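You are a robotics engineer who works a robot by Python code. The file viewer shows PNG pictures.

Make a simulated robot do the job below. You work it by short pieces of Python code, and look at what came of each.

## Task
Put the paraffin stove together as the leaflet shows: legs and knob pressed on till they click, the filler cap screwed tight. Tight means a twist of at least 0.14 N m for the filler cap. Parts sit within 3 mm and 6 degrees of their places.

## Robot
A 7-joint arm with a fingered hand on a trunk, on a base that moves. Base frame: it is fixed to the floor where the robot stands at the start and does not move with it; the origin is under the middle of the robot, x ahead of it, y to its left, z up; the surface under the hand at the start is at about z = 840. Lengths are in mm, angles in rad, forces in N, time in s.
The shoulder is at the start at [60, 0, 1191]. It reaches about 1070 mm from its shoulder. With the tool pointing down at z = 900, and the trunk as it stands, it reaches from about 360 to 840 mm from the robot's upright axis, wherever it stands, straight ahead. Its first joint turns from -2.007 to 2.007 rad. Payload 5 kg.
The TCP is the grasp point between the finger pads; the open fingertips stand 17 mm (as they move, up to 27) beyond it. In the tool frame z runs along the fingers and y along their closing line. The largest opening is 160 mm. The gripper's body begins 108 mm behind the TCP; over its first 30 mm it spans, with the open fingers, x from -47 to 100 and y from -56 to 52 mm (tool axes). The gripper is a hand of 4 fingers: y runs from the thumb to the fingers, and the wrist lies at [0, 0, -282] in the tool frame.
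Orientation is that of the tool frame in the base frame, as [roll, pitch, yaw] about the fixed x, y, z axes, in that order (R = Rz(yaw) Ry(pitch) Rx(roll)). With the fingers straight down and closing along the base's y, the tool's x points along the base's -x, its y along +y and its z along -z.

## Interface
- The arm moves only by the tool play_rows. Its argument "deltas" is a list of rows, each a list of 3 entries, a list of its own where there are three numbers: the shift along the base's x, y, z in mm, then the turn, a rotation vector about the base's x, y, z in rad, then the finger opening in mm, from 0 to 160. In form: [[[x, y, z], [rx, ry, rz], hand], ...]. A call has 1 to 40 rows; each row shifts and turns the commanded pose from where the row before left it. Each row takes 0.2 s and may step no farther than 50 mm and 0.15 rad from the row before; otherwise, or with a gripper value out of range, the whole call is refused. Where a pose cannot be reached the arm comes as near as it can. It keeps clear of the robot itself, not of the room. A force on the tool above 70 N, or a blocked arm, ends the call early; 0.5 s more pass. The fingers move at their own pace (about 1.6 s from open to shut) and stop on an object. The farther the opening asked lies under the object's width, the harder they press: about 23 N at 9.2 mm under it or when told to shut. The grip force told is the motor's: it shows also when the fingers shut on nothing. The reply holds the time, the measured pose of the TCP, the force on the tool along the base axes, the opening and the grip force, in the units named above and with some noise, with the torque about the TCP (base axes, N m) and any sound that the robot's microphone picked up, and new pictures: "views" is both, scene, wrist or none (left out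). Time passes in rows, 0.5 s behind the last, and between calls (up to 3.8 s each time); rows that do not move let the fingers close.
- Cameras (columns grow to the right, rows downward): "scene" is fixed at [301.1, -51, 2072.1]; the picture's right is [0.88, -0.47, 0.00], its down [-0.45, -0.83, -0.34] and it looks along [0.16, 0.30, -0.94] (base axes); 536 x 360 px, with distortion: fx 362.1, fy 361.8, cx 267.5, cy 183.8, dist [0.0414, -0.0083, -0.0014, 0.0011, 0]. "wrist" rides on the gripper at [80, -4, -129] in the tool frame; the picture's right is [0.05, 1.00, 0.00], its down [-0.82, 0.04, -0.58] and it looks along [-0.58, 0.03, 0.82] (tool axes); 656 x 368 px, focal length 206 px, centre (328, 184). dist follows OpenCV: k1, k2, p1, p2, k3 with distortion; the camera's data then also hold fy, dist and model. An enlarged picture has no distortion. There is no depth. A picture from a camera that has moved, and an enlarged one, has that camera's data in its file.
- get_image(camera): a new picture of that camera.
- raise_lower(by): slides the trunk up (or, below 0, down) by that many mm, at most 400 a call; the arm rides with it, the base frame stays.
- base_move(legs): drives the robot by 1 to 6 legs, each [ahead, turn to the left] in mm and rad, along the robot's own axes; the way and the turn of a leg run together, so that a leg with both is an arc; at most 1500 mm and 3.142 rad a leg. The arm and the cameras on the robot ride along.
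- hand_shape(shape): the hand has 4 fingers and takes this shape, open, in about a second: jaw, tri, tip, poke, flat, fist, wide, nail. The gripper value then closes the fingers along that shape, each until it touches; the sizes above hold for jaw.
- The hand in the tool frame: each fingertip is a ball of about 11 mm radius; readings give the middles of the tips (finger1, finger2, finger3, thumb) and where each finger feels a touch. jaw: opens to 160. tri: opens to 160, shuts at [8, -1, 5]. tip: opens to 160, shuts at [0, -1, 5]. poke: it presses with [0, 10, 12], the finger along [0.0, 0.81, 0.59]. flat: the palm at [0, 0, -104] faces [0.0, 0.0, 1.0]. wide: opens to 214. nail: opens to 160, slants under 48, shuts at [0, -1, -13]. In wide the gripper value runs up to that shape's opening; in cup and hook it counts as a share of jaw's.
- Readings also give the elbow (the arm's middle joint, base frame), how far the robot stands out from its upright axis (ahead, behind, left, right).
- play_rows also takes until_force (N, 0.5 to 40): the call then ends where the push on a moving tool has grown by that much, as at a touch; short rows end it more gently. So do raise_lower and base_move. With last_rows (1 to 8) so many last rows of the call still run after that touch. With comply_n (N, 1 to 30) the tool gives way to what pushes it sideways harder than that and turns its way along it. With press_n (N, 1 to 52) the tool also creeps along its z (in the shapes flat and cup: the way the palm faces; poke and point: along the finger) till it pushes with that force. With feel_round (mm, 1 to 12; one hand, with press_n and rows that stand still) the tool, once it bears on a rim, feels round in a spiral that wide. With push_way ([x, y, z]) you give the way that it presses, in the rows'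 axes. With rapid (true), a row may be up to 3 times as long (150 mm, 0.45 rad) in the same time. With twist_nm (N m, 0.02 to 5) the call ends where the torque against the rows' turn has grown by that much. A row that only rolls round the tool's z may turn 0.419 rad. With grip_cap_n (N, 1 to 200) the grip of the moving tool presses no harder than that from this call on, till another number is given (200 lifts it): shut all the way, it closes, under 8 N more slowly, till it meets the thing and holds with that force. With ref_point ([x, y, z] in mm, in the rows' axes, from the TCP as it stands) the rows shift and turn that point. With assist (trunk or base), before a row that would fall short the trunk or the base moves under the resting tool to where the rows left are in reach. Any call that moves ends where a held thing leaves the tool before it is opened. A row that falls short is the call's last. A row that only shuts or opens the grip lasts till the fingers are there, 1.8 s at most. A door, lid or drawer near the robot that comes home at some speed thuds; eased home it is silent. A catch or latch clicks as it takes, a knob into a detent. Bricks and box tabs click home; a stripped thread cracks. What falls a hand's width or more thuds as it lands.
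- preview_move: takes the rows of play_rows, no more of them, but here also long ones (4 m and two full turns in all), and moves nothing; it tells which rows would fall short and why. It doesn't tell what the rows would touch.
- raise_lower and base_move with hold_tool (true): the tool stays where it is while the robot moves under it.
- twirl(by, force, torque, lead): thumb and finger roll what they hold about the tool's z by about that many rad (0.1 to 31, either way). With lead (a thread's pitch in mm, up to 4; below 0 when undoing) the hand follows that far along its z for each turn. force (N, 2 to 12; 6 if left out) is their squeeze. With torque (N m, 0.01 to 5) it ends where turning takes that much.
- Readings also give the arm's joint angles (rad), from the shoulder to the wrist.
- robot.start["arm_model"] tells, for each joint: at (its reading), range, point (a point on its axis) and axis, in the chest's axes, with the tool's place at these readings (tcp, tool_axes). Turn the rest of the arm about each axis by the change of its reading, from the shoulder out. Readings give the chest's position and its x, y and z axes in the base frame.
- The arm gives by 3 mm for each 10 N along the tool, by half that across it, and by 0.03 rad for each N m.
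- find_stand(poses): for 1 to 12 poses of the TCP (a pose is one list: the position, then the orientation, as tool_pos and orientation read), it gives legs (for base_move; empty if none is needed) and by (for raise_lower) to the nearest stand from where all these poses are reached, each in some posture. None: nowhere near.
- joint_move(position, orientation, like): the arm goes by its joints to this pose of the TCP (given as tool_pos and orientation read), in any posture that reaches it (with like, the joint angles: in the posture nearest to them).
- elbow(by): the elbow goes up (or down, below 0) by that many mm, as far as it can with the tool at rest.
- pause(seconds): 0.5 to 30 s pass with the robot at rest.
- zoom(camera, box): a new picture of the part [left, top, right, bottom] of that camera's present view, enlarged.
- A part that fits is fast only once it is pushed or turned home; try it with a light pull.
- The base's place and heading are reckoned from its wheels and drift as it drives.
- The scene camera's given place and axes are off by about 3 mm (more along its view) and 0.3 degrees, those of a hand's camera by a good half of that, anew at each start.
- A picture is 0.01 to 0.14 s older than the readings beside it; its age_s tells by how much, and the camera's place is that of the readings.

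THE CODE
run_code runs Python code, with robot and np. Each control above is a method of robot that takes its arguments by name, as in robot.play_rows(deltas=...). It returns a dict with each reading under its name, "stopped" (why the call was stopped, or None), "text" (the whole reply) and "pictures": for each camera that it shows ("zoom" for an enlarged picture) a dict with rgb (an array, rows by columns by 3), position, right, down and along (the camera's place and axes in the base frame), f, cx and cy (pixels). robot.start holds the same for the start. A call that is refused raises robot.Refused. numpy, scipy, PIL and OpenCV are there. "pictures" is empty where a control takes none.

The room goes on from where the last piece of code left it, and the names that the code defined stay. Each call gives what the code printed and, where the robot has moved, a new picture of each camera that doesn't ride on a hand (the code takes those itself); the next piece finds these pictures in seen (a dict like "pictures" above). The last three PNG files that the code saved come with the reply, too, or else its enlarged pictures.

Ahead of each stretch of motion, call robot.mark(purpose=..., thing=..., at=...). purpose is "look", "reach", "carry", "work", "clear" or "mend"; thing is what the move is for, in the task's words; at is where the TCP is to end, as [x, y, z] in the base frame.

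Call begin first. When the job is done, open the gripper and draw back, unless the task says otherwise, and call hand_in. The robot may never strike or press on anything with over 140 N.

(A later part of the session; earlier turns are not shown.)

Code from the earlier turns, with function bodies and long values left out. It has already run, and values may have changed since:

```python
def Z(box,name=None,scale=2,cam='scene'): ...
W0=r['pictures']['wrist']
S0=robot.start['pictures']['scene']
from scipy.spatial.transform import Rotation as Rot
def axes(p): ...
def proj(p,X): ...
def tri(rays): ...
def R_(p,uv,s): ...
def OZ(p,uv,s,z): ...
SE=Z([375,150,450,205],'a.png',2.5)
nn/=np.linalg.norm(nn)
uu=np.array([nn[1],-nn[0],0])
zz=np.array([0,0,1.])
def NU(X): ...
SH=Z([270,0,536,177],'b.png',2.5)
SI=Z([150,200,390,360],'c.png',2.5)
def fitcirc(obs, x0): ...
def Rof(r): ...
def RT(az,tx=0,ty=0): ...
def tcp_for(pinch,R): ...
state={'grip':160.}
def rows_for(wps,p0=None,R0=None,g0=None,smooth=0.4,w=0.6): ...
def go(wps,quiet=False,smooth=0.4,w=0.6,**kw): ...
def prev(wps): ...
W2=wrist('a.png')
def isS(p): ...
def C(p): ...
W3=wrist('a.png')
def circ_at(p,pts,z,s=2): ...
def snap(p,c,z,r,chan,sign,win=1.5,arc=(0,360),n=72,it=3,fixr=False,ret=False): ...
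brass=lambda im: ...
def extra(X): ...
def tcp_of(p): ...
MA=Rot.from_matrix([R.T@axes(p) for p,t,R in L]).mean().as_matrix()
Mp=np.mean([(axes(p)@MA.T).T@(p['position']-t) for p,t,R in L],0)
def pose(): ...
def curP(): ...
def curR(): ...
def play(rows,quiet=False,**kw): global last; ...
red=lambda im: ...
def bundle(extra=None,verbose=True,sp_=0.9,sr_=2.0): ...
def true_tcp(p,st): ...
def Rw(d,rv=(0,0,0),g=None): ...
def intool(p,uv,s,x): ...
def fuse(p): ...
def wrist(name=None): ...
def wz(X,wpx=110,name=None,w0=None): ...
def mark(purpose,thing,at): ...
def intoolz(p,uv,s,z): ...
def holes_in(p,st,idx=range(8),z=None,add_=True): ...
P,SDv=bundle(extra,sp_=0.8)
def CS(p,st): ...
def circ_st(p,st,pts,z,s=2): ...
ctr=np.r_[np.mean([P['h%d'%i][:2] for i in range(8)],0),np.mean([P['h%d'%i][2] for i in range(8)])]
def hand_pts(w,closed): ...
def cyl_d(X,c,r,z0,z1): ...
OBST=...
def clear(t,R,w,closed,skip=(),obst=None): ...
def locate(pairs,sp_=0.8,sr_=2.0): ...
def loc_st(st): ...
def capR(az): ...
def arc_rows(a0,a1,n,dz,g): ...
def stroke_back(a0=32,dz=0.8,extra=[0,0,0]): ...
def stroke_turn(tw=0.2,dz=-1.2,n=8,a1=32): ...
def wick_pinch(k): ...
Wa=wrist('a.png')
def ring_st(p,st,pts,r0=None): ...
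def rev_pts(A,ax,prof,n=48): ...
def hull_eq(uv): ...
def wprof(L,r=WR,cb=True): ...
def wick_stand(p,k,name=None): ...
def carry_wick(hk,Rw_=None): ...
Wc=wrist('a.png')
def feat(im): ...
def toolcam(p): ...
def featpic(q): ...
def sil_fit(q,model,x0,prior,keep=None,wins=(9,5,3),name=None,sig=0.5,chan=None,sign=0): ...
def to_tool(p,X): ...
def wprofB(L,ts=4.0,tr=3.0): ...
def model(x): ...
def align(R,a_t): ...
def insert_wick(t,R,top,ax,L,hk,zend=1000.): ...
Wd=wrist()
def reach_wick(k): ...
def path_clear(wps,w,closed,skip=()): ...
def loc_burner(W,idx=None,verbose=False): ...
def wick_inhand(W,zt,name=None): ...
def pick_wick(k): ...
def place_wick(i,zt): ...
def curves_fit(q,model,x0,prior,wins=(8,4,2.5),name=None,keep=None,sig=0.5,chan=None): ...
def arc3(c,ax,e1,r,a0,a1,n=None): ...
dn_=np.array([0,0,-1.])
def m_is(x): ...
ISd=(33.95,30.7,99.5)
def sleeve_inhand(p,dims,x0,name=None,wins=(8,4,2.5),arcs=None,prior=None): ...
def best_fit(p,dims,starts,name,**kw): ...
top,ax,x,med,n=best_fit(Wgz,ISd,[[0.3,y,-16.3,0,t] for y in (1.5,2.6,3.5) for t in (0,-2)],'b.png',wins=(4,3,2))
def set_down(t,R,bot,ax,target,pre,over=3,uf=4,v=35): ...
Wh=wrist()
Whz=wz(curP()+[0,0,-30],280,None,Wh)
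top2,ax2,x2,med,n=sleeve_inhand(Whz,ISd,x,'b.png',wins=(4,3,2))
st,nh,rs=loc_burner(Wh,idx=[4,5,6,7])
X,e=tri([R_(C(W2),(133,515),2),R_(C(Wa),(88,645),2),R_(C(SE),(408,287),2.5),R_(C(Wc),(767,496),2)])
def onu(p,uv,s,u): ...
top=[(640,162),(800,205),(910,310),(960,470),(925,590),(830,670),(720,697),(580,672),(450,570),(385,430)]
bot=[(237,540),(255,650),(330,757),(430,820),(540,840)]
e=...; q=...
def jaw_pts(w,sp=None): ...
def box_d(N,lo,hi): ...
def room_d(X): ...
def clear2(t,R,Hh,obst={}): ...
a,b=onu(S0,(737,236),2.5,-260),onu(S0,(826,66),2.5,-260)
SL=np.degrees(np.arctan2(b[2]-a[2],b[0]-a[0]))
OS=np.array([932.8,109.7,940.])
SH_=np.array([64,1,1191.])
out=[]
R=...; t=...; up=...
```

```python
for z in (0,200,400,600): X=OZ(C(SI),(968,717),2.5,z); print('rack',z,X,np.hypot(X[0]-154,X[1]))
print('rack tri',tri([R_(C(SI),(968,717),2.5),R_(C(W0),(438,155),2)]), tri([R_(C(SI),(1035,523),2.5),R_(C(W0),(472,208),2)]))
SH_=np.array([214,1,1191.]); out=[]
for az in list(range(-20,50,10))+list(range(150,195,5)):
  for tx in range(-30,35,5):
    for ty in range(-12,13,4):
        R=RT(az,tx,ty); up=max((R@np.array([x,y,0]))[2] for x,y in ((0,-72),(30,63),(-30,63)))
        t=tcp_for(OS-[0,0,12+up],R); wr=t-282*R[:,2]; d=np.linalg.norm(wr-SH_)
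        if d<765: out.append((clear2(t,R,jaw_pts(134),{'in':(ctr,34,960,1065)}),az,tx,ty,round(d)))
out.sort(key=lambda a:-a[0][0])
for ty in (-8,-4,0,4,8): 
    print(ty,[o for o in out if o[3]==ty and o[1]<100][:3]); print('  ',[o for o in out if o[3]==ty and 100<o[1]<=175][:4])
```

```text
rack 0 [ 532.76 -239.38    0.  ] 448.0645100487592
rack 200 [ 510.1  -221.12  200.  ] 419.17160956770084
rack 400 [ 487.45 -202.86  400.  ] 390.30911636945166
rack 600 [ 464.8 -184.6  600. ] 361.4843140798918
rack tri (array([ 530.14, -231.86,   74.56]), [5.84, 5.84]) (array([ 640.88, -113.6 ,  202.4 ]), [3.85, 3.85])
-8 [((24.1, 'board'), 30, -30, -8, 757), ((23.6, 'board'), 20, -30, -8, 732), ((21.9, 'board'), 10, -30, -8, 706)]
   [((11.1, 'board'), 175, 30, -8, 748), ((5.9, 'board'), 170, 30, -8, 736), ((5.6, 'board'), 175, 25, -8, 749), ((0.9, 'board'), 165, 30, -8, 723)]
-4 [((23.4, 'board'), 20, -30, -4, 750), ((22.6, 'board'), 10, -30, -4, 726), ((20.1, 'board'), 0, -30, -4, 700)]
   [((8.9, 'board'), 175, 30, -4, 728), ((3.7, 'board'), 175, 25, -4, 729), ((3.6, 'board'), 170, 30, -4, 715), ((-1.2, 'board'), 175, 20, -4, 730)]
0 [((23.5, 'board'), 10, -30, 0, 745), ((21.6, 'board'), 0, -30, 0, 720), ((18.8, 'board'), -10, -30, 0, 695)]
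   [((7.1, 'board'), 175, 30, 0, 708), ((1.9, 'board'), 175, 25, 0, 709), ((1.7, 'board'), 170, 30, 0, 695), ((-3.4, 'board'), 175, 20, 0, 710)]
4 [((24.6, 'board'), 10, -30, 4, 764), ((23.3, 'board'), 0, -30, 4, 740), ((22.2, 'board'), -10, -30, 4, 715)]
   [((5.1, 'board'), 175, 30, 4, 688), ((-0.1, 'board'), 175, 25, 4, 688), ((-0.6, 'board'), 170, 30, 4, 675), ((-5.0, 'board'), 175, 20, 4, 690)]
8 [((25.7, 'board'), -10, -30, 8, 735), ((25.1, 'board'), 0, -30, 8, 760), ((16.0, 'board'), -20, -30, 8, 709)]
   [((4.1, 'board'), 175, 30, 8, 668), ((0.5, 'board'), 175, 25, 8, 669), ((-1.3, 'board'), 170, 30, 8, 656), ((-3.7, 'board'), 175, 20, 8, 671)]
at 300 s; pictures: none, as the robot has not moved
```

```python
p0=curP(); mark('clear','inner sleeve',p0+[0,0,55])
play([Rw([0,0,0],g=100)],quiet=True)
r=go([(p0+[0,0,55],None,134,110)])
Sbefore=robot.get_image(camera='scene')['pictures']['scene']
mark('reach','outer sleeve',OS-[0,0,20])
r=robot.base_move(legs=[[150,0]],hold_tool=True); last=r; state['pose']=None; print(r['text'])
Sn=robot.get_image(camera='scene')['pictures']['scene']; print({k:v for k,v in Sn.items() if k!='rgb'})
Wi=wrist('a.png'); print(curP(),Wi['raw'][0])
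```

```text
{'time_s': 303.2, 'tool_pos': [701.9, -2.9, 1103.5], 'orientation': [3.118, 0.0, -2.788], 'contact_force': [-0.4, 0.3, 0.2], 'moment': [0.01, -0.02, 0.01], 'grip_width': 133.8, 'finger_force': 0.1, 'stopped': None}
time_s: 307.1
tool_pos: [702.3, -3.3, 1103.8]
orientation: [3.12, 0.001, -2.787]
contact_force: [-0.3, -0.3, -0.2]
moment: [0.01, 0.0, 0.01]
grip_width: 133.8
finger_force: 0.1
shape: jaw
fingertips: [[30.4, 76.9, 5.6], [0.3, 76.8, 5.4], [-30.4, 78.5, 6.1], [0.0, -80.0, 3.4]]
joint angles: [0.4, 0.283, 0.443, 1.855, -0.45, 1.222, -2.173]
elbow: [348.3, -37.3, 1551.3]
trunk travel left (down, up): [-800.0, 190.0]
robot x, y, heading: [147.1, 2.6, 0.001]
stands out: [610.0, 302.0, 345.0, 345.0]
chest position: [150.0, -0.3, 1190.2]
chest axes: [[1.0, 0.0006, -0.0001], [-0.0006, 1.0, 0.0], [0.0001, 0.0, 1.0]]
{'position': array([ 301.1,  -51. , 2072.1]), 'right': array([ 0.88, -0.47,  0.  ]), 'down': array([-0.45, -0.83, -0.34]), 'along': array([ 0.16,  0.3 , -0.94]), 'f': 362.1, 'cx': 267.5, 'cy': 183.8, 'fy': 361.8, 'dist': array([ 0.04, -0.01, -0.  ,  0.  ,  0.  ]), 'model': 'radial', 'age_s': 0.097}
[ 702.65   -3.16 1104.31] [ 629.9  -36.4 1233.3]
at 307 s; pictures: scene, a.png
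```

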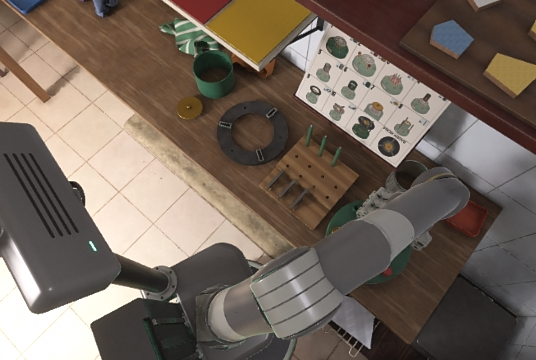

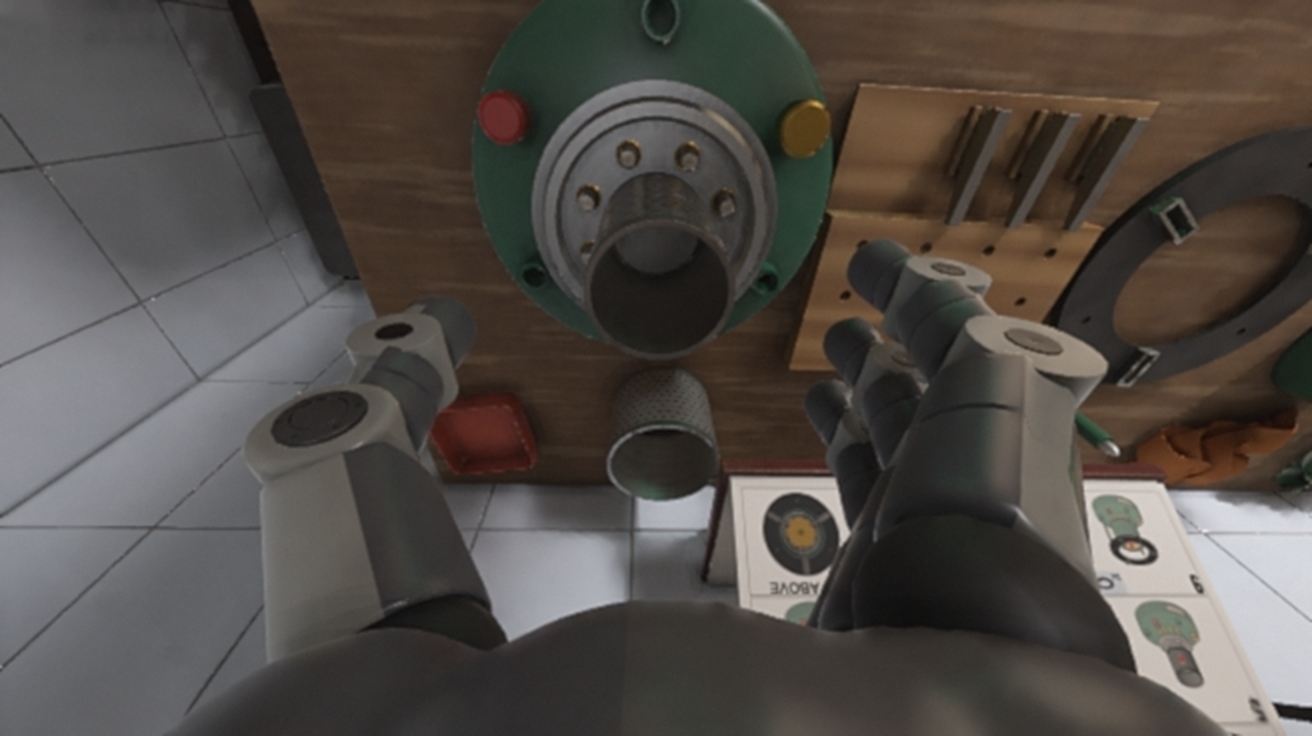

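```python
pr=[]; p=wz(ctr+25*Wi['R'][:,0],160,'a.png',Wi)
for i in (4,5,6,7):
    X=P['h%d'%i]
    best=min([snap(p,X+[dx,dy,0],X[2],7.62,brass,-1,win=2.6,it=4,fixr=True) for dx in (-3,0,3) for dy in (-3,0,3)],key=lambda a:a[2]+5./a[3])
    print(i,best[0]-X[:2],best[2:]); pr.append((p,X,proj(C(p),np.r_[best[0],X[2]])[0],0.7))
print('thumb',intool(Wi,(392,330),2,14),intool(Wi,(320,418),2,17),'finger1',intool(Wi,(948,268),2,42),intool(Wi,(1035,342),2,44))
e,sd=locate(pr,sp_=4); print(e,sd)
Wio=wz(OS-[0,0,30],160,'b.png',Wi)
```

```text
4 [-1.42 -0.54] (0.07816886197462836, 57)
5 [-1.5 -0.5] (0.05755764464492508, 72)
6 [-1.58 -0.38] (0.059389071231159996, 63)
7 [-1.48 -0.29] (0.06620931554057163, 54)
thumb [ 14.   -79.79 -20.35] [ 17.   -72.23 -63.03] finger1 [ 42.   80.9 -20.1] [ 44.    71.12 -63.45]
[ 1.61  0.5  -0.85  0.02 -0.09  0.04] [0.55 0.55 0.83 1.97 1.98 1.64]
at 307 s; pictures: a.png, b.png
```

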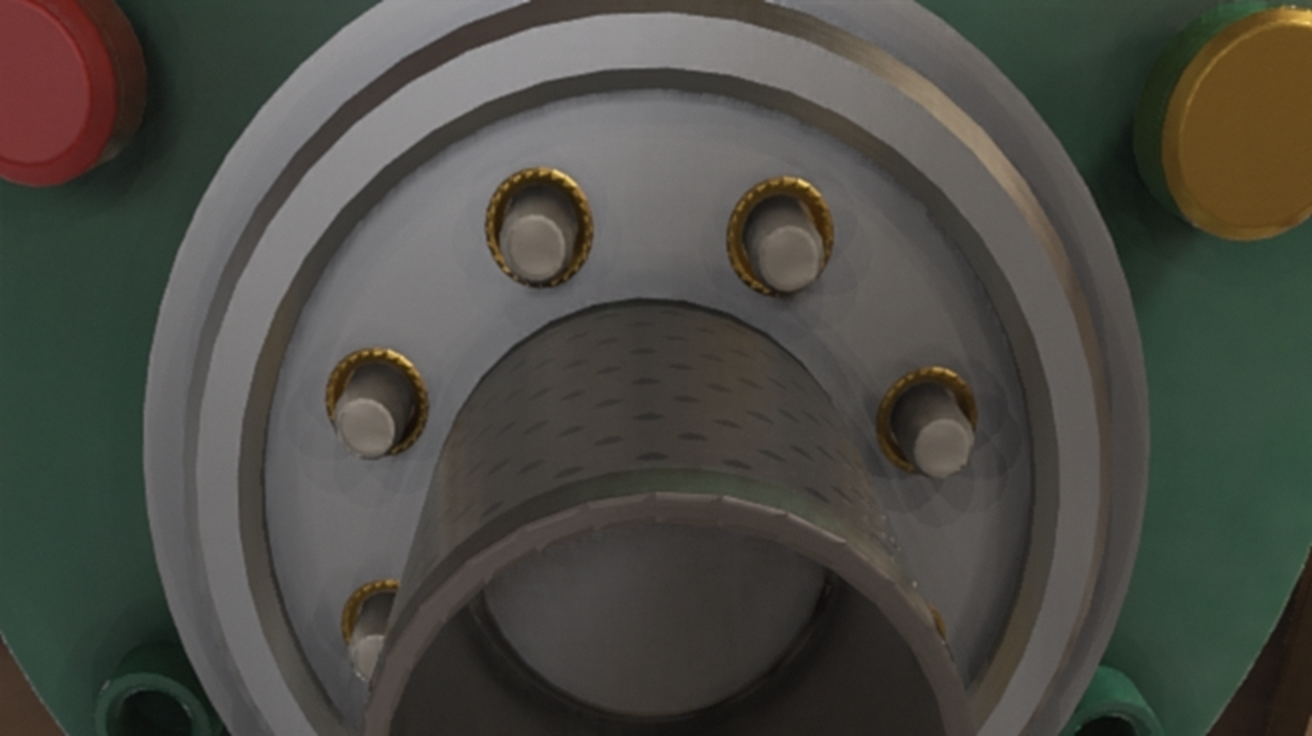

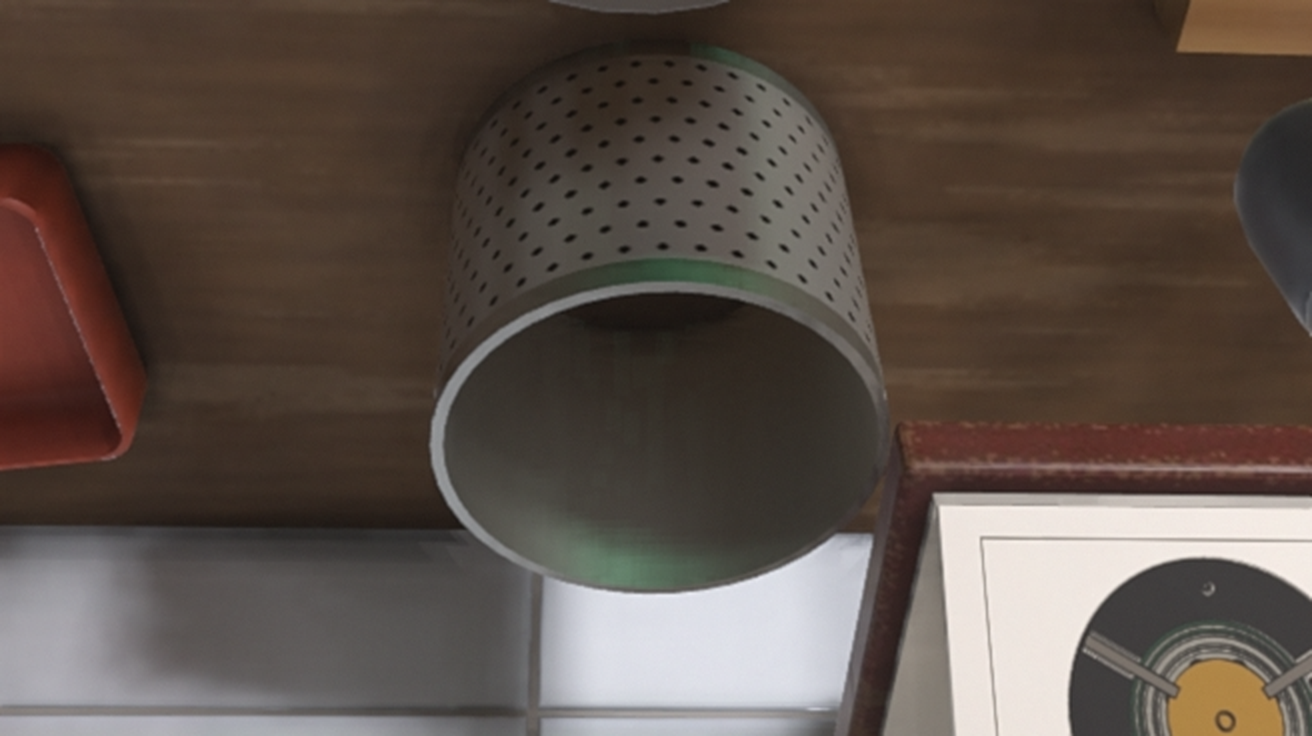

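```python
OFF=np.array([1.1,0.1,0])
def fuse(p):
    t,R=tcp_of(p); t2=np.array(last['tool_pos']); R2=Rof(last)
    t=(t+t2)/2+OFF; R=Rot.from_matrix([R,R2]).mean().as_matrix()
    p['raw']=(p['position'],axes(p)); p['position']=t+R@Mp; p['right'],p['down'],p['along']=(R@MA).T; p['tcp'],p['R']=t,R; return p
state['pose']=None
def room_d(X):
    N=np.c_[X@nn,X@uu,X[:,2]]; a=np.radians(SL); dn,dz=N[:,0]-876,N[:,2]-983
    B=np.c_[dn*np.cos(a)+dz*np.sin(a),N[:,1],-dn*np.sin(a)+dz*np.cos(a)]
    return {'ledge':box_d(N,[868,-275,963],[1072,175,984]),'leaf':box_d(B,[0,-262,-200],[320,168,2])+np.where(N[:,2]<963,100,0),'white':box_d(N,[753,-1300,1180],[1072,-308,1212]),'red':(1016.5-0.862*(N[:,2]-1200)-N[:,0])/1.32+np.where(N[:,2]<1150,200,0),'wall':1072-N[:,0],'table':N[:,2]-841}
def path2(wps,Hh,obst,p0=None,R0=None,heldpts=None,hskip=('table',)):
    rows=rows_for(wps,p0,R0); t=curP() if p0 is None else np.array(p0);R=curR() if R0 is None else R0; best={}
    for d,rv,g in rows:
        for f in (0.5,0.5):
            t=t+np.array(d)*f; R=Rot.from_rotvec(np.array(rv)*f).as_matrix()@R
            for tag,HH in (('',Hh),('held-',heldpts)):
                if HH is None: continue
                X=t+HH[:,:3]@R.T; D={k:(v-HH[:,3]).min() for k,v in room_d(X).items()}
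                for k,(c,r_,z0,z1) in obst.items(): D[k]=(cyl_d(X,c,r_,z0,z1)-HH[:,3]).min()
                for k,v in D.items():
                    if tag and k in hskip: continue
                    if v<best.get(tag+k,(1e9,))[0]: best[tag+k]=(round(float(v),1),np.round(t).tolist())
    return sorted([(v[0],k,v[1]) for k,v in best.items()])[:5]
def cyl_pts(top,ax,r,Hh,n=36):
    return np.c_[rev_pts(np.array(top,float),ax,[(s,r) for s in np.linspace(0,Hh,6)],n),np.zeros(6*n)]
OBST['inner']=(ctr,34,960,1065); OBST['wicks']=(ctr,51,960,982); OBST['cap']=(P['neck'],16.5,905,934); OBST['dish']=(np.array([1055,-20,0]),85,840,885)
Ro=RT(0,-27); po=OS-[0,0,25]; to=tcp_for(po,Ro)
wp_in=[(np.array([745,5,1108.]),RT(75,-8),136,160),(np.array([835,35,1075.]),RT(15,-24),136,160),(to+[-8,-28,85],Ro,136,150),(to+[0,-14,48],Ro,136,90)]
print(path2(wp_in+[(to+[0,-3,22],Ro,136,60),(to,Ro,136,60)],jaw_pts(140),OBST))
prev(wp_in+[(to,Ro,136,60)])
tb=tcp_for(np.r_[ctr[:2],1078+75],Ro)
wp_out=[(to+[0,0,9],None,None,50),(to+[0,0,12]+22*uu-25*nn,None,None,90),(to+[0,0,110]+30*uu-85*nn,None,None,170),(np.array([800,20,1150.]),None,None,190),(tb+[30,5,6],None,None,190),(tb,None,None,90)]
print(path2(wp_out,jaw_pts(118),OBST,to,Ro,cyl_pts(Ro.T@(OS-to),Ro.T@dn_,59,99)))
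```

```text
[(-0.4, 'inner', [817.0, 29.0, 1082.0]), (5.6, 'red', [792.0, 21.0, 1091.0]), (18.5, 'dish', [933.0, 107.0, 919.0]), (24.7, 'leaf', [933.0, 107.0, 919.0]), (32.7, 'ledge', [933.0, 103.0, 943.0])]
every row is in reach
fingertips at the last pose, as now bent (base frame): [[1009.0, 137.0, 928.0], [1009.0, 110.0, 914.0], [1010.0, 83.0, 900.0], [852.0, 109.0, 916.0]]
[(4.3, 'held-inner', [786.0, 17.0, 1148.0]), (7.8, 'held-tank', [893.0, 65.0, 976.0]), (9.2, 'held-ledge', [919.0, 85.0, 935.0]), (20.3, 'held-leaf', [907.0, 74.0, 951.0]), (21.2, 'held-plate', [852.0, 44.0, 1051.0])]
at 307 s; pictures: scene
```

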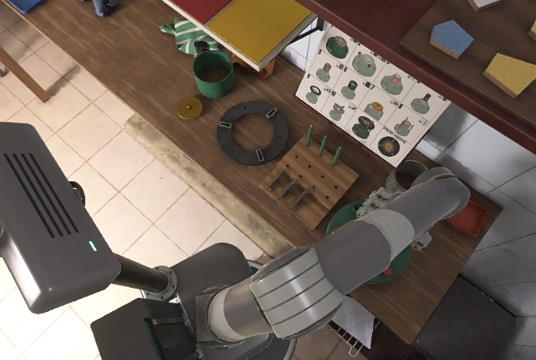

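```python
print([OZ(C(S0),uv,2.5,875) for uv in [(1145,488),(1220,522),(1190,593),(1112,555)]])
OBST['dish']=(np.mean([OZ(C(S0),uv,2.5,875) for uv in [(1145,488),(1220,522),(1190,593),(1112,555)]],0),75,840,880)
wp_in=[(np.array([725,-3,1112.]),RT(78,-18),136,160),(np.array([800,5,1110.]),RT(30,-27),136,160),(np.array([870,30,1080.]),RT(5,-27),136,160),(to+[-8,-32,90],Ro,136,150),(to+[0,-14,48],Ro,136,90)]
print(path2(wp_in+[(to+[0,-3,22],Ro,136,60),(to,Ro,136,60)],jaw_pts(140),OBST))
tb=tcp_for(np.r_[ctr[:2],1080+75],Ro)
wp_out=[(to+[0,0,9],None,None,50),(to+[0,0,11]+26*uu-18*nn,None,None,80),(to+[0,0,100]+36*uu-50*nn,None,None,170),(np.array([850,30,1140.]),None,None,190),(np.array([790,15,1166.]),None,None,190),(tb+[20,3,4],None,None,170),(tb,None,None,90)]
print(path2(wp_out,jaw_pts(118),OBST,to,Ro,cyl_pts(Ro.T@(OS-to),Ro.T@dn_,59,99)))
```

```text
[array([1062.66,  -11.07,  875.  ]), array([1119.36,  -96.65,  875.  ]), array([1021.43, -154.45,  875.  ]), array([964.6 , -65.85, 875.  ])]
[(-0.7, 'red', [767.0, 1.0, 1111.0]), (19.3, 'inner', [833.0, 17.0, 1096.0]), (24.7, 'leaf', [933.0, 107.0, 919.0]), (32.7, 'ledge', [933.0, 104.0, 942.0]), (36.0, 'tank', [933.0, 107.0, 919.0])]
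[(0.7, 'red', [858.0, 35.0, 1117.0]), (12.1, 'held-ledge', [926.0, 85.0, 933.0]), (17.3, 'held-inner', [792.0, 16.0, 1161.0]), (23.1, 'held-leaf', [920.0, 75.0, 949.0]), (23.1, 'held-tank', [908.0, 63.0, 989.0])]
at 307 s; pictures: none, as the robot has not moved
```

```python
wp_in=[(np.array([712,-3,1110.]),RT(72,-5),136,160),(np.array([785,-2,1108.]),RT(15,-19),136,160),(np.array([862,20,1082.]),Ro,136,160),(to+[-10,-34,90],Ro,136,150),(to+[0,-14,52],Ro,136,90)]
c=path2(wp_in+[(to+[0,-3,22],Ro,136,60),(to,Ro,136,60)],jaw_pts(140),OBST); print(c)
assert c[0][0]>8
r=go(wp_in,w=0.7); print(r['joint angles'],r['elbow'])
Wj=wrist('a.png'); Wjz=wz(OS-[0,0,10],330,'b.png',Wj)
```

```text
[(12.6, 'inner', [829.0, 11.0, 1093.0]), (17.1, 'red', [921.0, 73.0, 1008.0]), (24.7, 'leaf', [933.0, 107.0, 919.0]), (32.5, 'ledge', [933.0, 103.0, 943.0]), (36.0, 'tank', [933.0, 107.0, 919.0])]
{'time_s': 312.1, 'tool_pos': [932.9, 92.3, 970.7], 'orientation': [-3.141, -0.471, 1.571], 'contact_force': [0.4, 0.3, -0.2], 'moment': [0.05, 0.04, 0.01], 'grip_width': 135.4, 'finger_force': 0.1, 'stopped': None}
[0.129, 1.035, 0.171, 0.988, -0.04, 1.379, -0.576] [559.6, -38.6, 1354.8]
at 312 s; pictures: scene, a.png, b.png
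```

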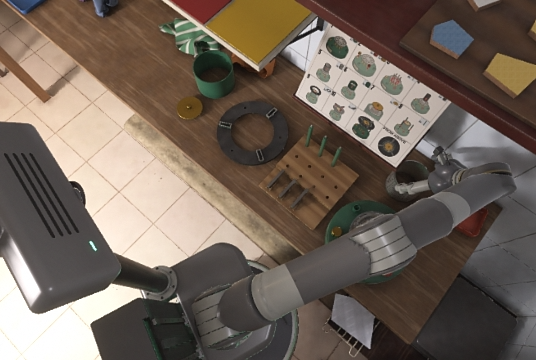

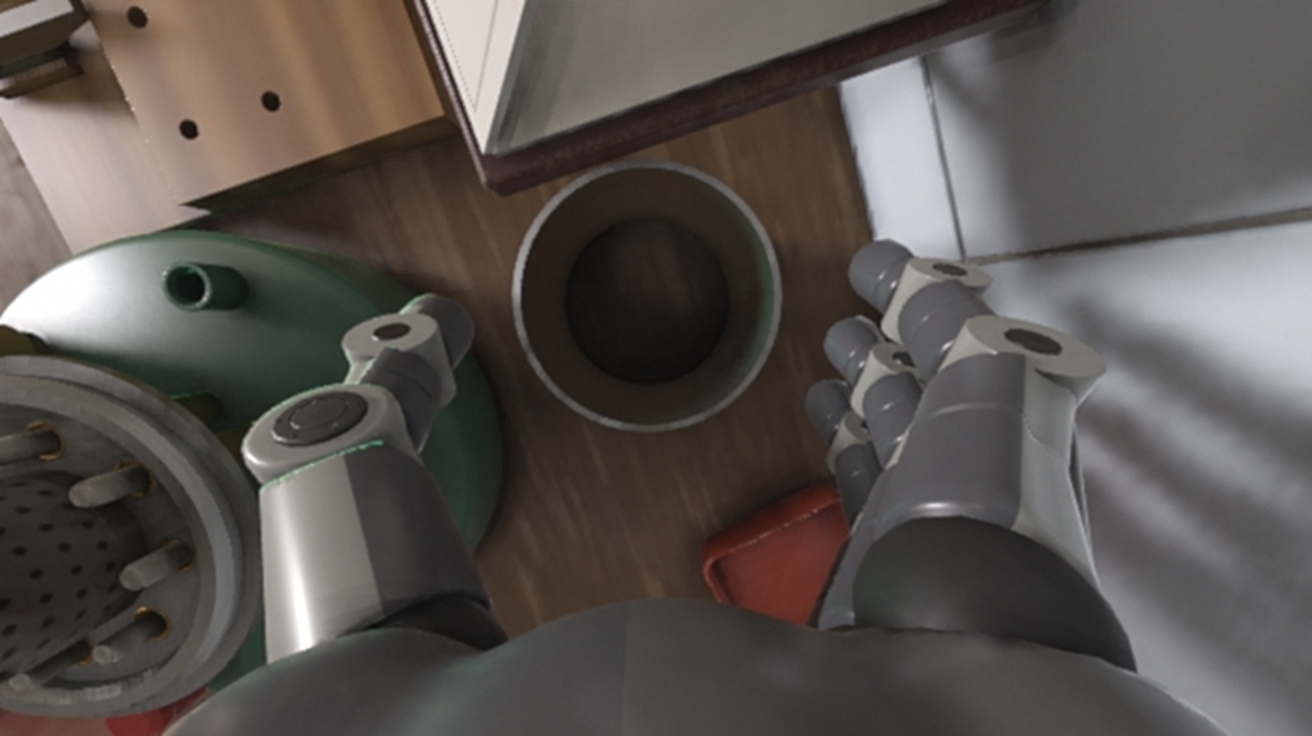

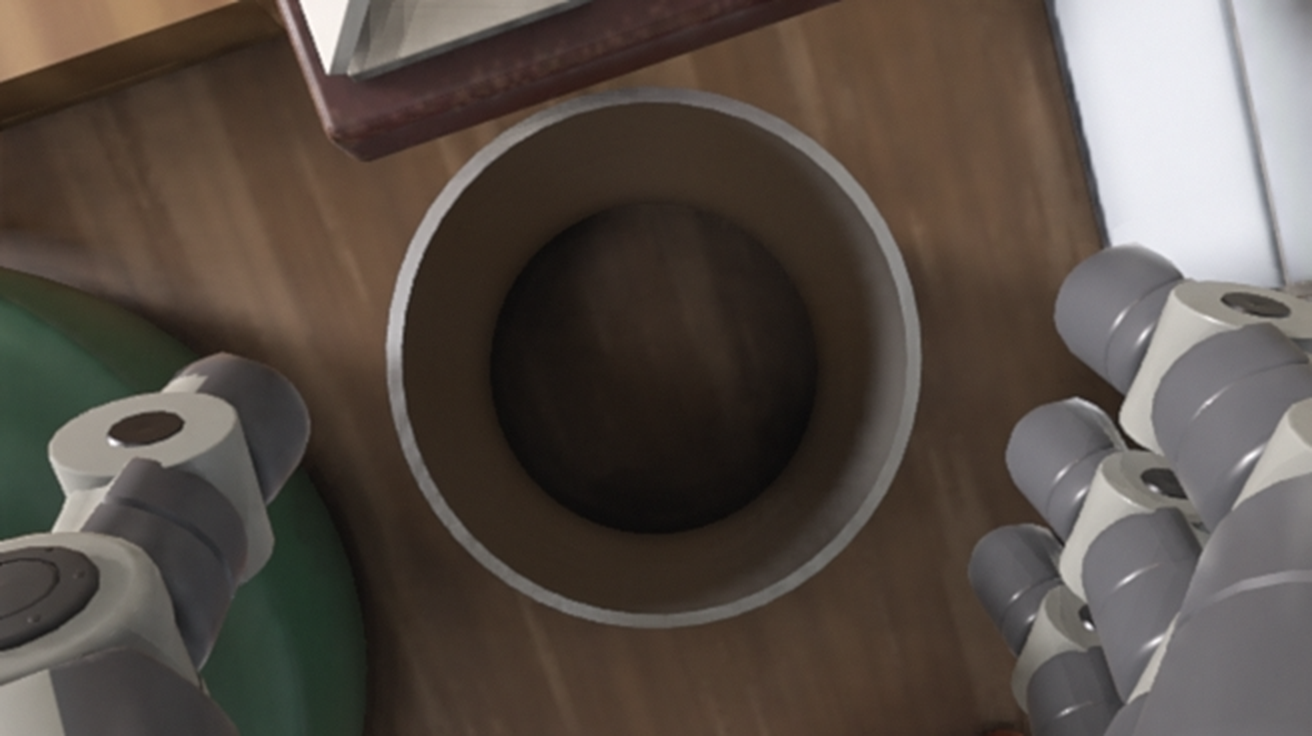

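```python
c0=circ_at(Wjz,[(387,355),(430,205),(530,115),(650,87),(790,122),(885,220),(921,355),(880,500),(780,598),(655,629),(520,592),(425,500)],940); print(c0)
def m_os(x):
    c=np.array([x[0],x[1],940.]); b=c+dn_*x[4]; e=np.array([1.,0,0])
    return [arc3(c,dn_,e,x[2],0,360),arc3(c,dn_,e,x[3],0,360),arc3(b,dn_,e,x[3],0,360)]
x,med,n=curves_fit(C(Wjz),m_os,[*c0[0],c0[1],c0[1]-3.3,99],lambda x:np.zeros(1),name='a.png',wins=(3,2.5,2)); print(x,med,n,curP())
OS=np.r_[x[:2],940.]; OSd=(x[2],x[3],x[4]); to=tcp_for(OS-[0,0,25],Ro)
r=go([(to+[0,-3,22],Ro,136,60),(to,Ro,136,60)],until_force=3); assert not r['stopped']
Wk=wrist(); Wkz=wz(OS,420,None,Wk)
arcsO=[(0,0,-50,50),(0,0,130,230),(0,1,0,360),(1,1,0,360)]
print(to_tool(Wkz,OS),sleeve_inhand(Wkz,OSd,[*to_tool(Wkz,OS),0,0],'b.png',arcs=arcsO,wins=(3,2.5,2)))
```

```text
(array([932.56, 109.26]), np.float64(59.03851294635705), np.float64(0.22172377467095486))
[932.6  109.38  59.04  55.48 100.26] 0.23 356 [934.47  93.28 970.39]
{'time_s': 314.8, 'tool_pos': [929.5, 106.2, 919.6], 'orientation': [-3.141, -0.471, 1.569], 'contact_force': [-0.4, 0.8, 1.2], 'moment': [-0.01, 0.02, 0.0], 'grip_width': 135.4, 'finger_force': 0.0, 'stopped': None}
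[ 11.39   2.08 -17.72] (array([ 11.92,   1.87, -18.09]), array([-0.45, -0.  ,  0.89]), array([ 11.92,   1.87, -18.09,   0.23,  -0.14]), 0.21, 298)
at 315 s; pictures: scene, a.png, b.png
```

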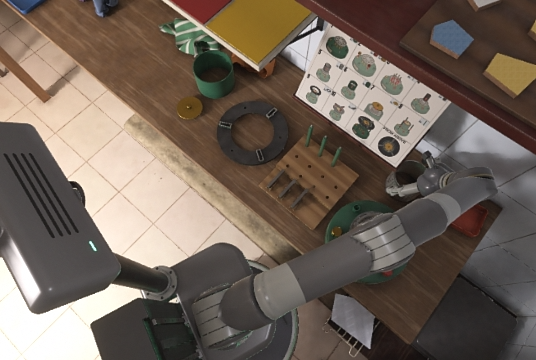

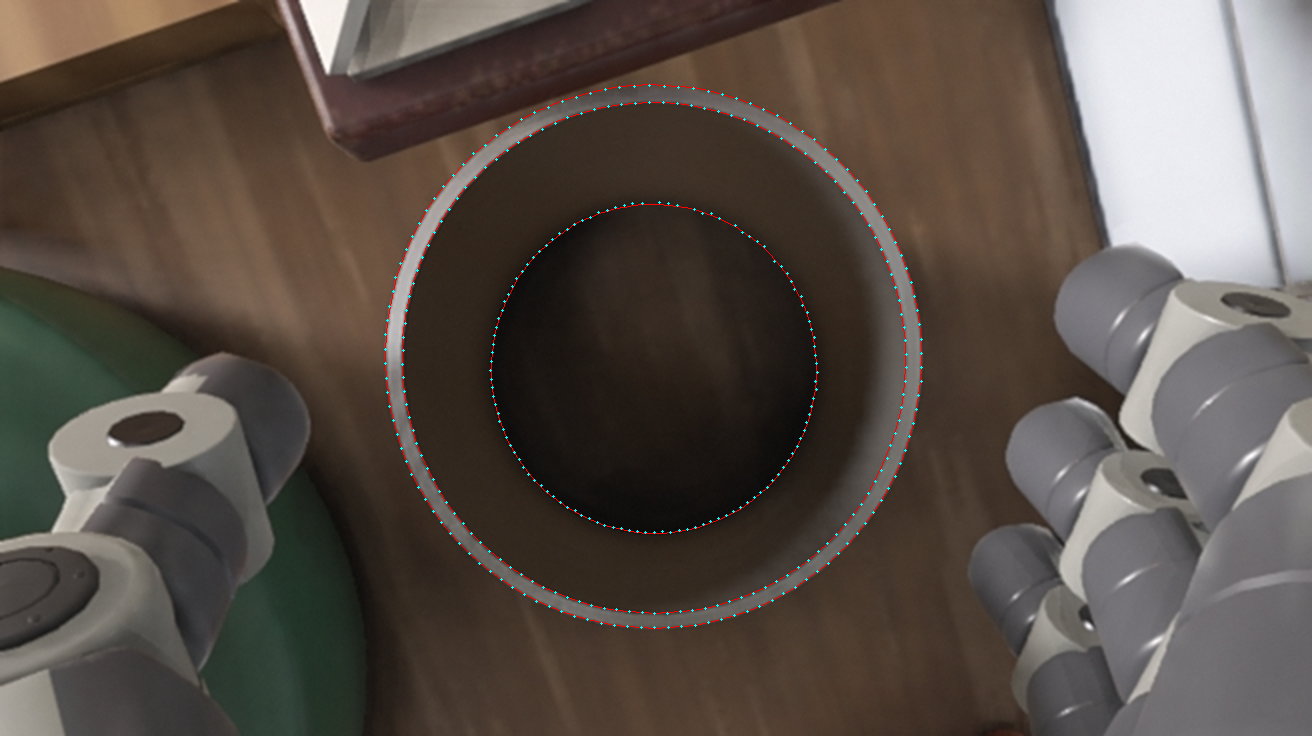

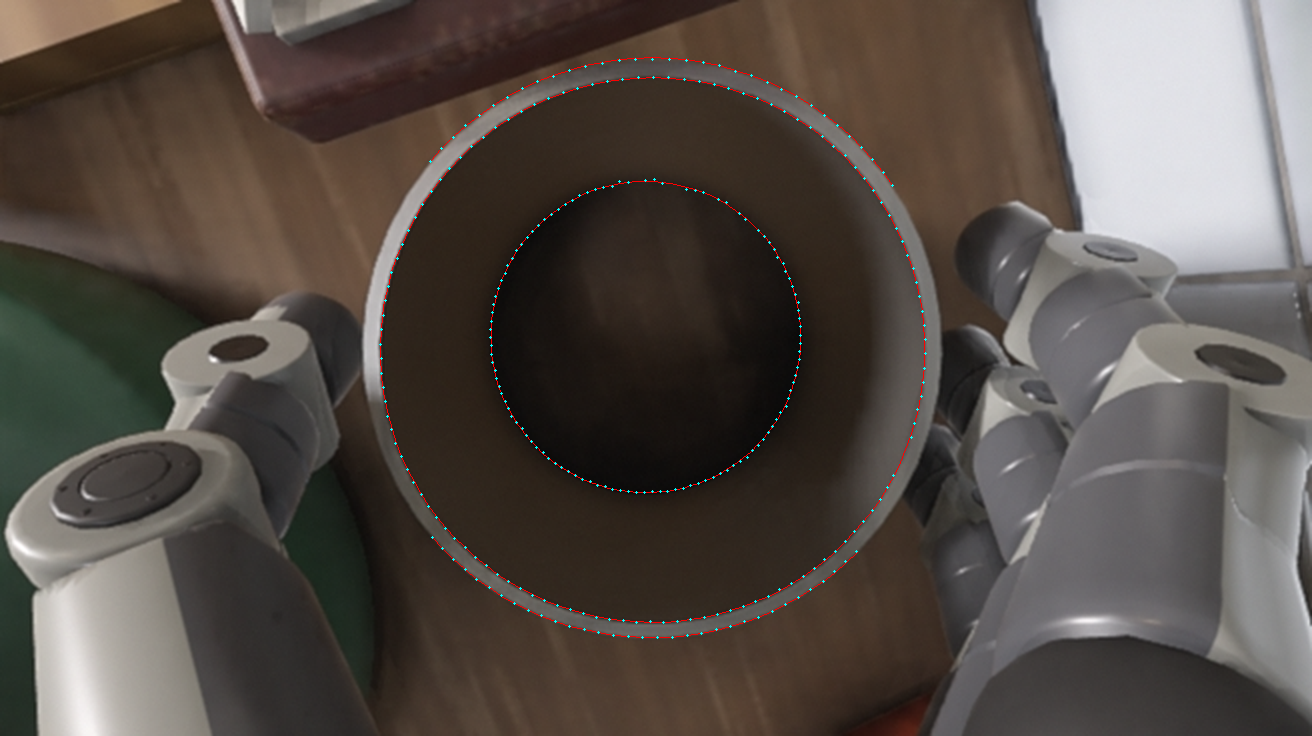

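```python
r=play([Rw([0,0,0],g=85),Rw([0,0,0],g=85)],grip_cap_n=18); print(r['fingertips'])
Wk=wrist(); Wkz=wz(OS,420,None,Wk)
top,ax,x,med,n=best_fit(Wkz,OSd,[[11.9,y,-18.1,0,t] for y in (0,2,4) for t in (0,-2)],'b.png',arcs=arcsO,wins=(4,3,2)); print(x,med,n)
```

```text
{'time_s': 316.1, 'tool_pos': [929.5, 106.2, 919.8], 'orientation': [3.14, -0.471, 1.571], 'contact_force': [0.7, -0.8, 0.1], 'moment': [-0.03, 0.0, 0.03], 'grip_width': 107.0, 'finger_force': 18.5, 'stopped': None}
   mean force: [-0.14, -0.14, 0.05] | touch: [[26.6, 53.3, 5.1], [-0.1, 57.6, 6.8], [-28.0, 53.2, 7.8], [-0.5, -59.8, 1.5]]
[[29.5, 60.6, 6.9], [-0.3, 65.8, 6.4], [-30.0, 60.0, 5.5], [0.6, -69.4, 4.6]]
[ 11.92  -0.11 -17.91   0.38  -0.07] 0.24 302
at 316 s; pictures: scene, b.png
```

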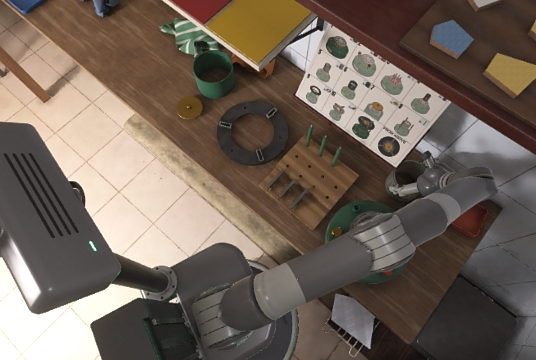

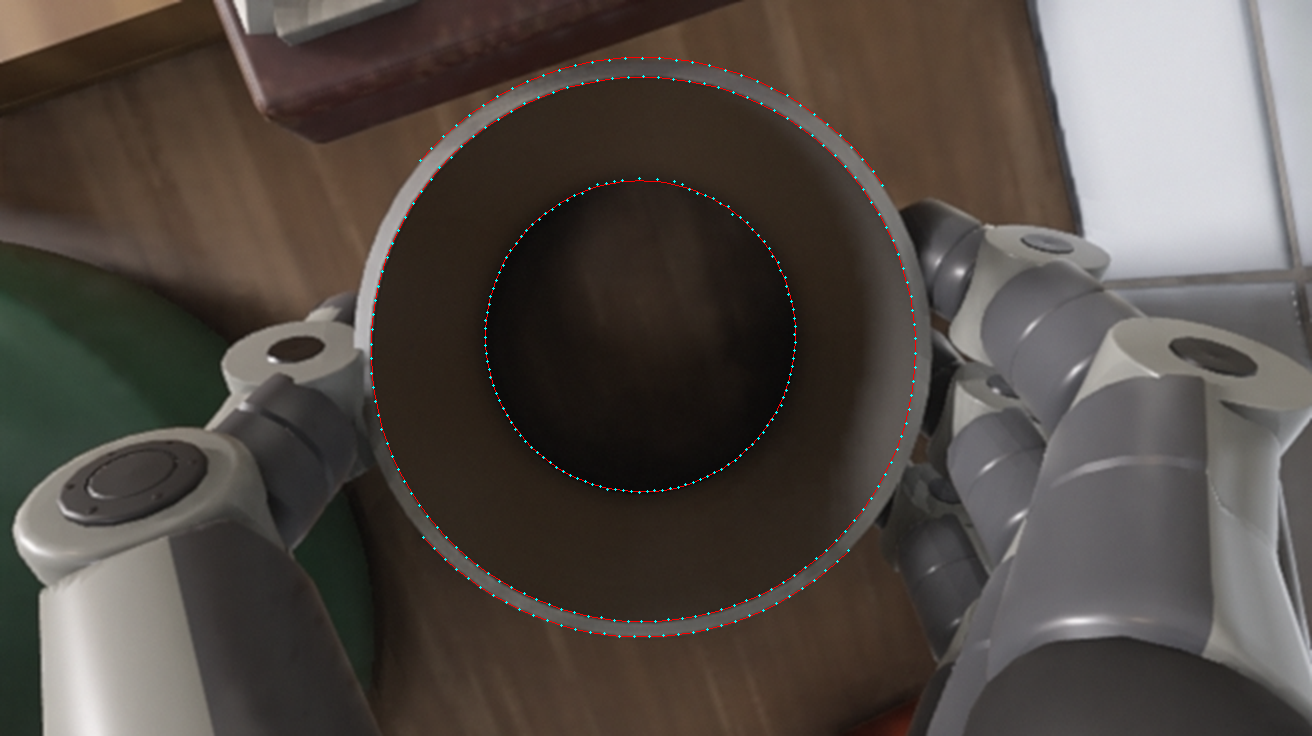

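```python
def XY(n,u,z): return n*nn+u*uu+z*zz
p0=curP(); Rh=curR(); bot=top+ax*OSd[2]; tb=ctr-Rh@bot; print(NU(p0),tb)
wp_out=[(p0+[0,0,9],None,None,50),(p0+[0,0,11]+26*uu-18*nn,None,None,80),(XY(868,258,1015),None,None,170),(XY(812,256,1090),None,None,170),(XY(778,252,1165),None,None,170),(tb+[22,6,122],None,None,170),(tb+[0,0,116],None,None,120),(tb+[0,0,30],None,None,110)]
c=path2(wp_out,jaw_pts(118),OBST,heldpts=cyl_pts(top,ax,59,100)); print(c); assert c[0][0]>3
mark('carry','outer sleeve',tb)
r=go(wp_out)
Wl=wrist('a.png'); Wlz=wz(curP()+curR()@top,420,None,Wl)
top,ax,x,med,n=best_fit(Wlz,OSd,[x,x+[0,0,1,0,0],x+[0,1,0,0,-2],x+[0,0,0,2,0]],'b.png',arcs=arcsO,wins=(4,3,2)); print(x,med,n)
st,nh,rs=loc_burner(Wl,verbose=True); t,R=true_tcp(Wl,st); bot=top+ax*OSd[2]; print('bottom',t+R@bot-ctr,'axis',R@ax)
```

```text
[909.27 225.16 919.25] [ 701.41   -2.16 1043.65]
[(7.5, 'red', [830.0, 39.0, 1137.0]), (10.8, 'held-ledge', [924.0, 84.0, 934.0]), (15.1, 'held-wicks', [701.0, -2.0, 1074.0]), (19.0, 'held-inner', [715.0, 2.0, 1160.0]), (19.8, 'held-rim', [701.0, -2.0, 1074.0])]
{'time_s': 320.7, 'tool_pos': [699.3, -1.9, 1073.5], 'orientation': [3.142, -0.473, 1.574], 'contact_force': [0.0, 0.1, -1.3], 'moment': [0.02, 0.0, -0.02], 'grip_width': 103.3, 'finger_force': 17.7, 'stopped': None}
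   touch: [[26.2, 50.8, 5.2], [0.4, 56.7, 6.3], [-28.0, 52.0, 6.1], [-1.7, -61.4, 0.3]]
[ 11.97  -1.2  -18.67   0.46  -1.96] 0.26 283
7 [0.04 0.06] 0.1103408799484229 50
 located by 1 holes [-0.02 -0.04 -0.  ] max res px 0.02
bottom [-3.13  0.6  31.08] axis [-0.02  0.   -1.  ]
at 321 s; pictures: scene, a.png, b.png
```

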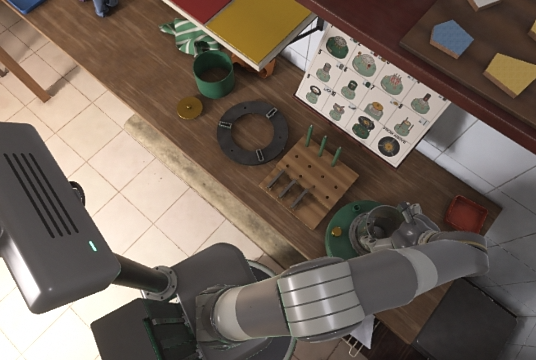

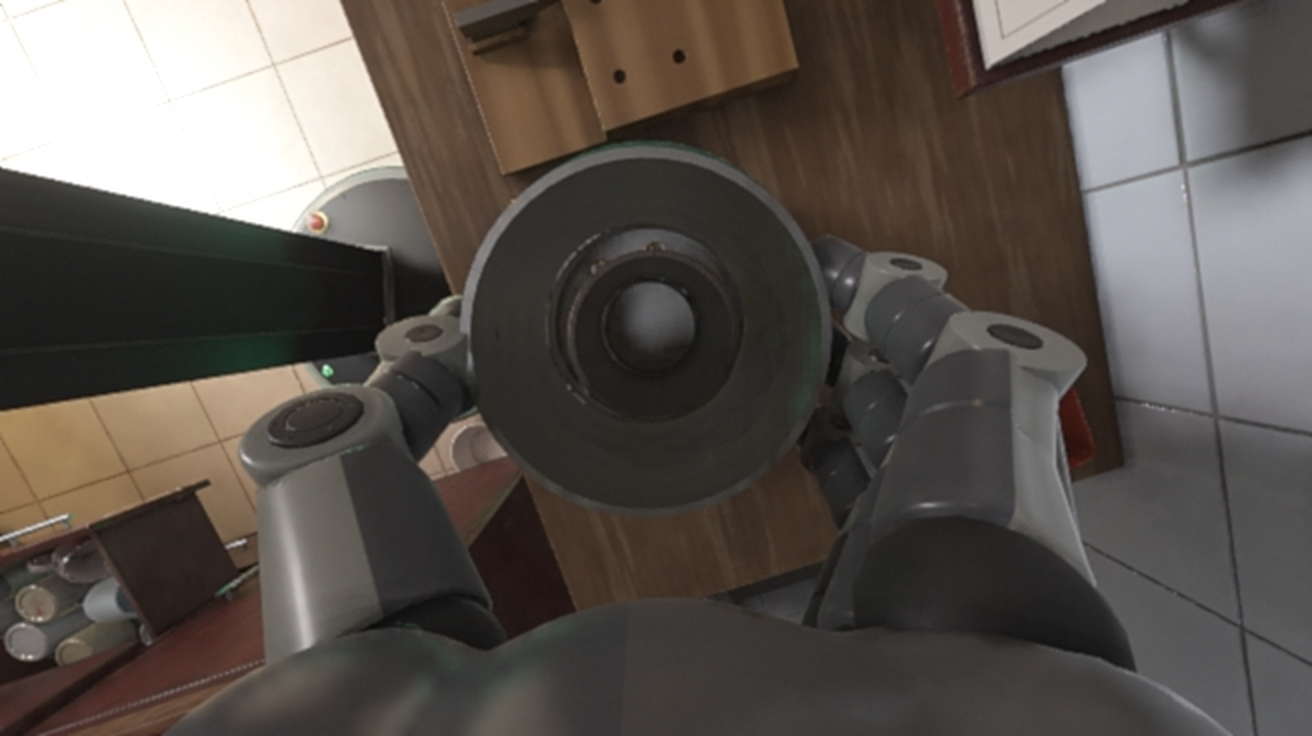

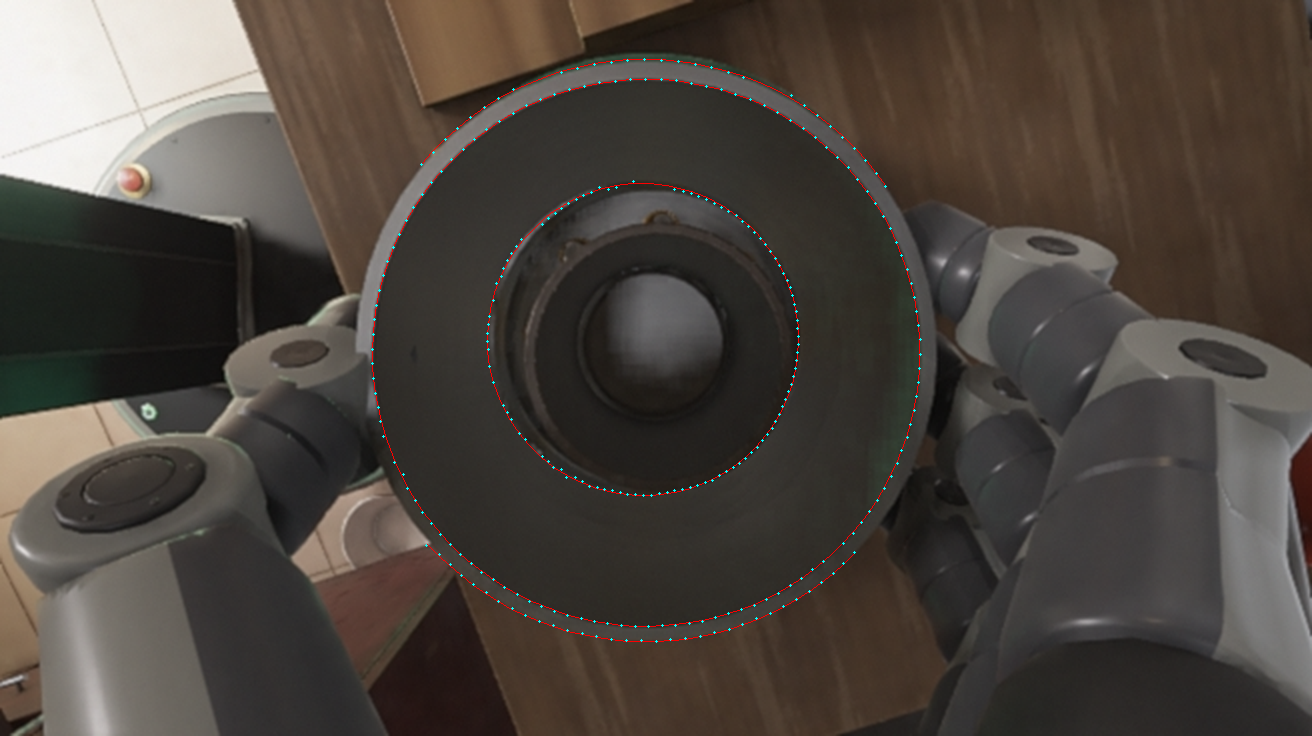

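```python
Wlc=wz(ctr+[0,0,40],200,'a.png',Wl)
def m_b(x):
    e=np.array([1.,0,0]); return [arc3(np.array([x[0],x[1],974.2]),dn_,e,x[2],0,360),arc3(np.array([x[3],x[4],1064.7]),dn_,e,x[5],0,360),arc3(np.array([x[3],x[4],1064.7]),dn_,e,x[5]-3.25,0,360)]
xb,med,n=curves_fit(C(Wlc),m_b,[*ctr[:2],27.1,*ctr[:2],33.95],lambda x:np.zeros(1),name='b.png',wins=(3,2.5,2)); print(xb,med,n,ctr)
Sl=Z([340,190,430,260],'c.png',2.5)
```

```text
[701.31   0.7   27.19 701.99   0.79  34.03] 0.27 322 [701.19   0.73 964.74]
at 321 s; pictures: a.png, b.png, c.png
```

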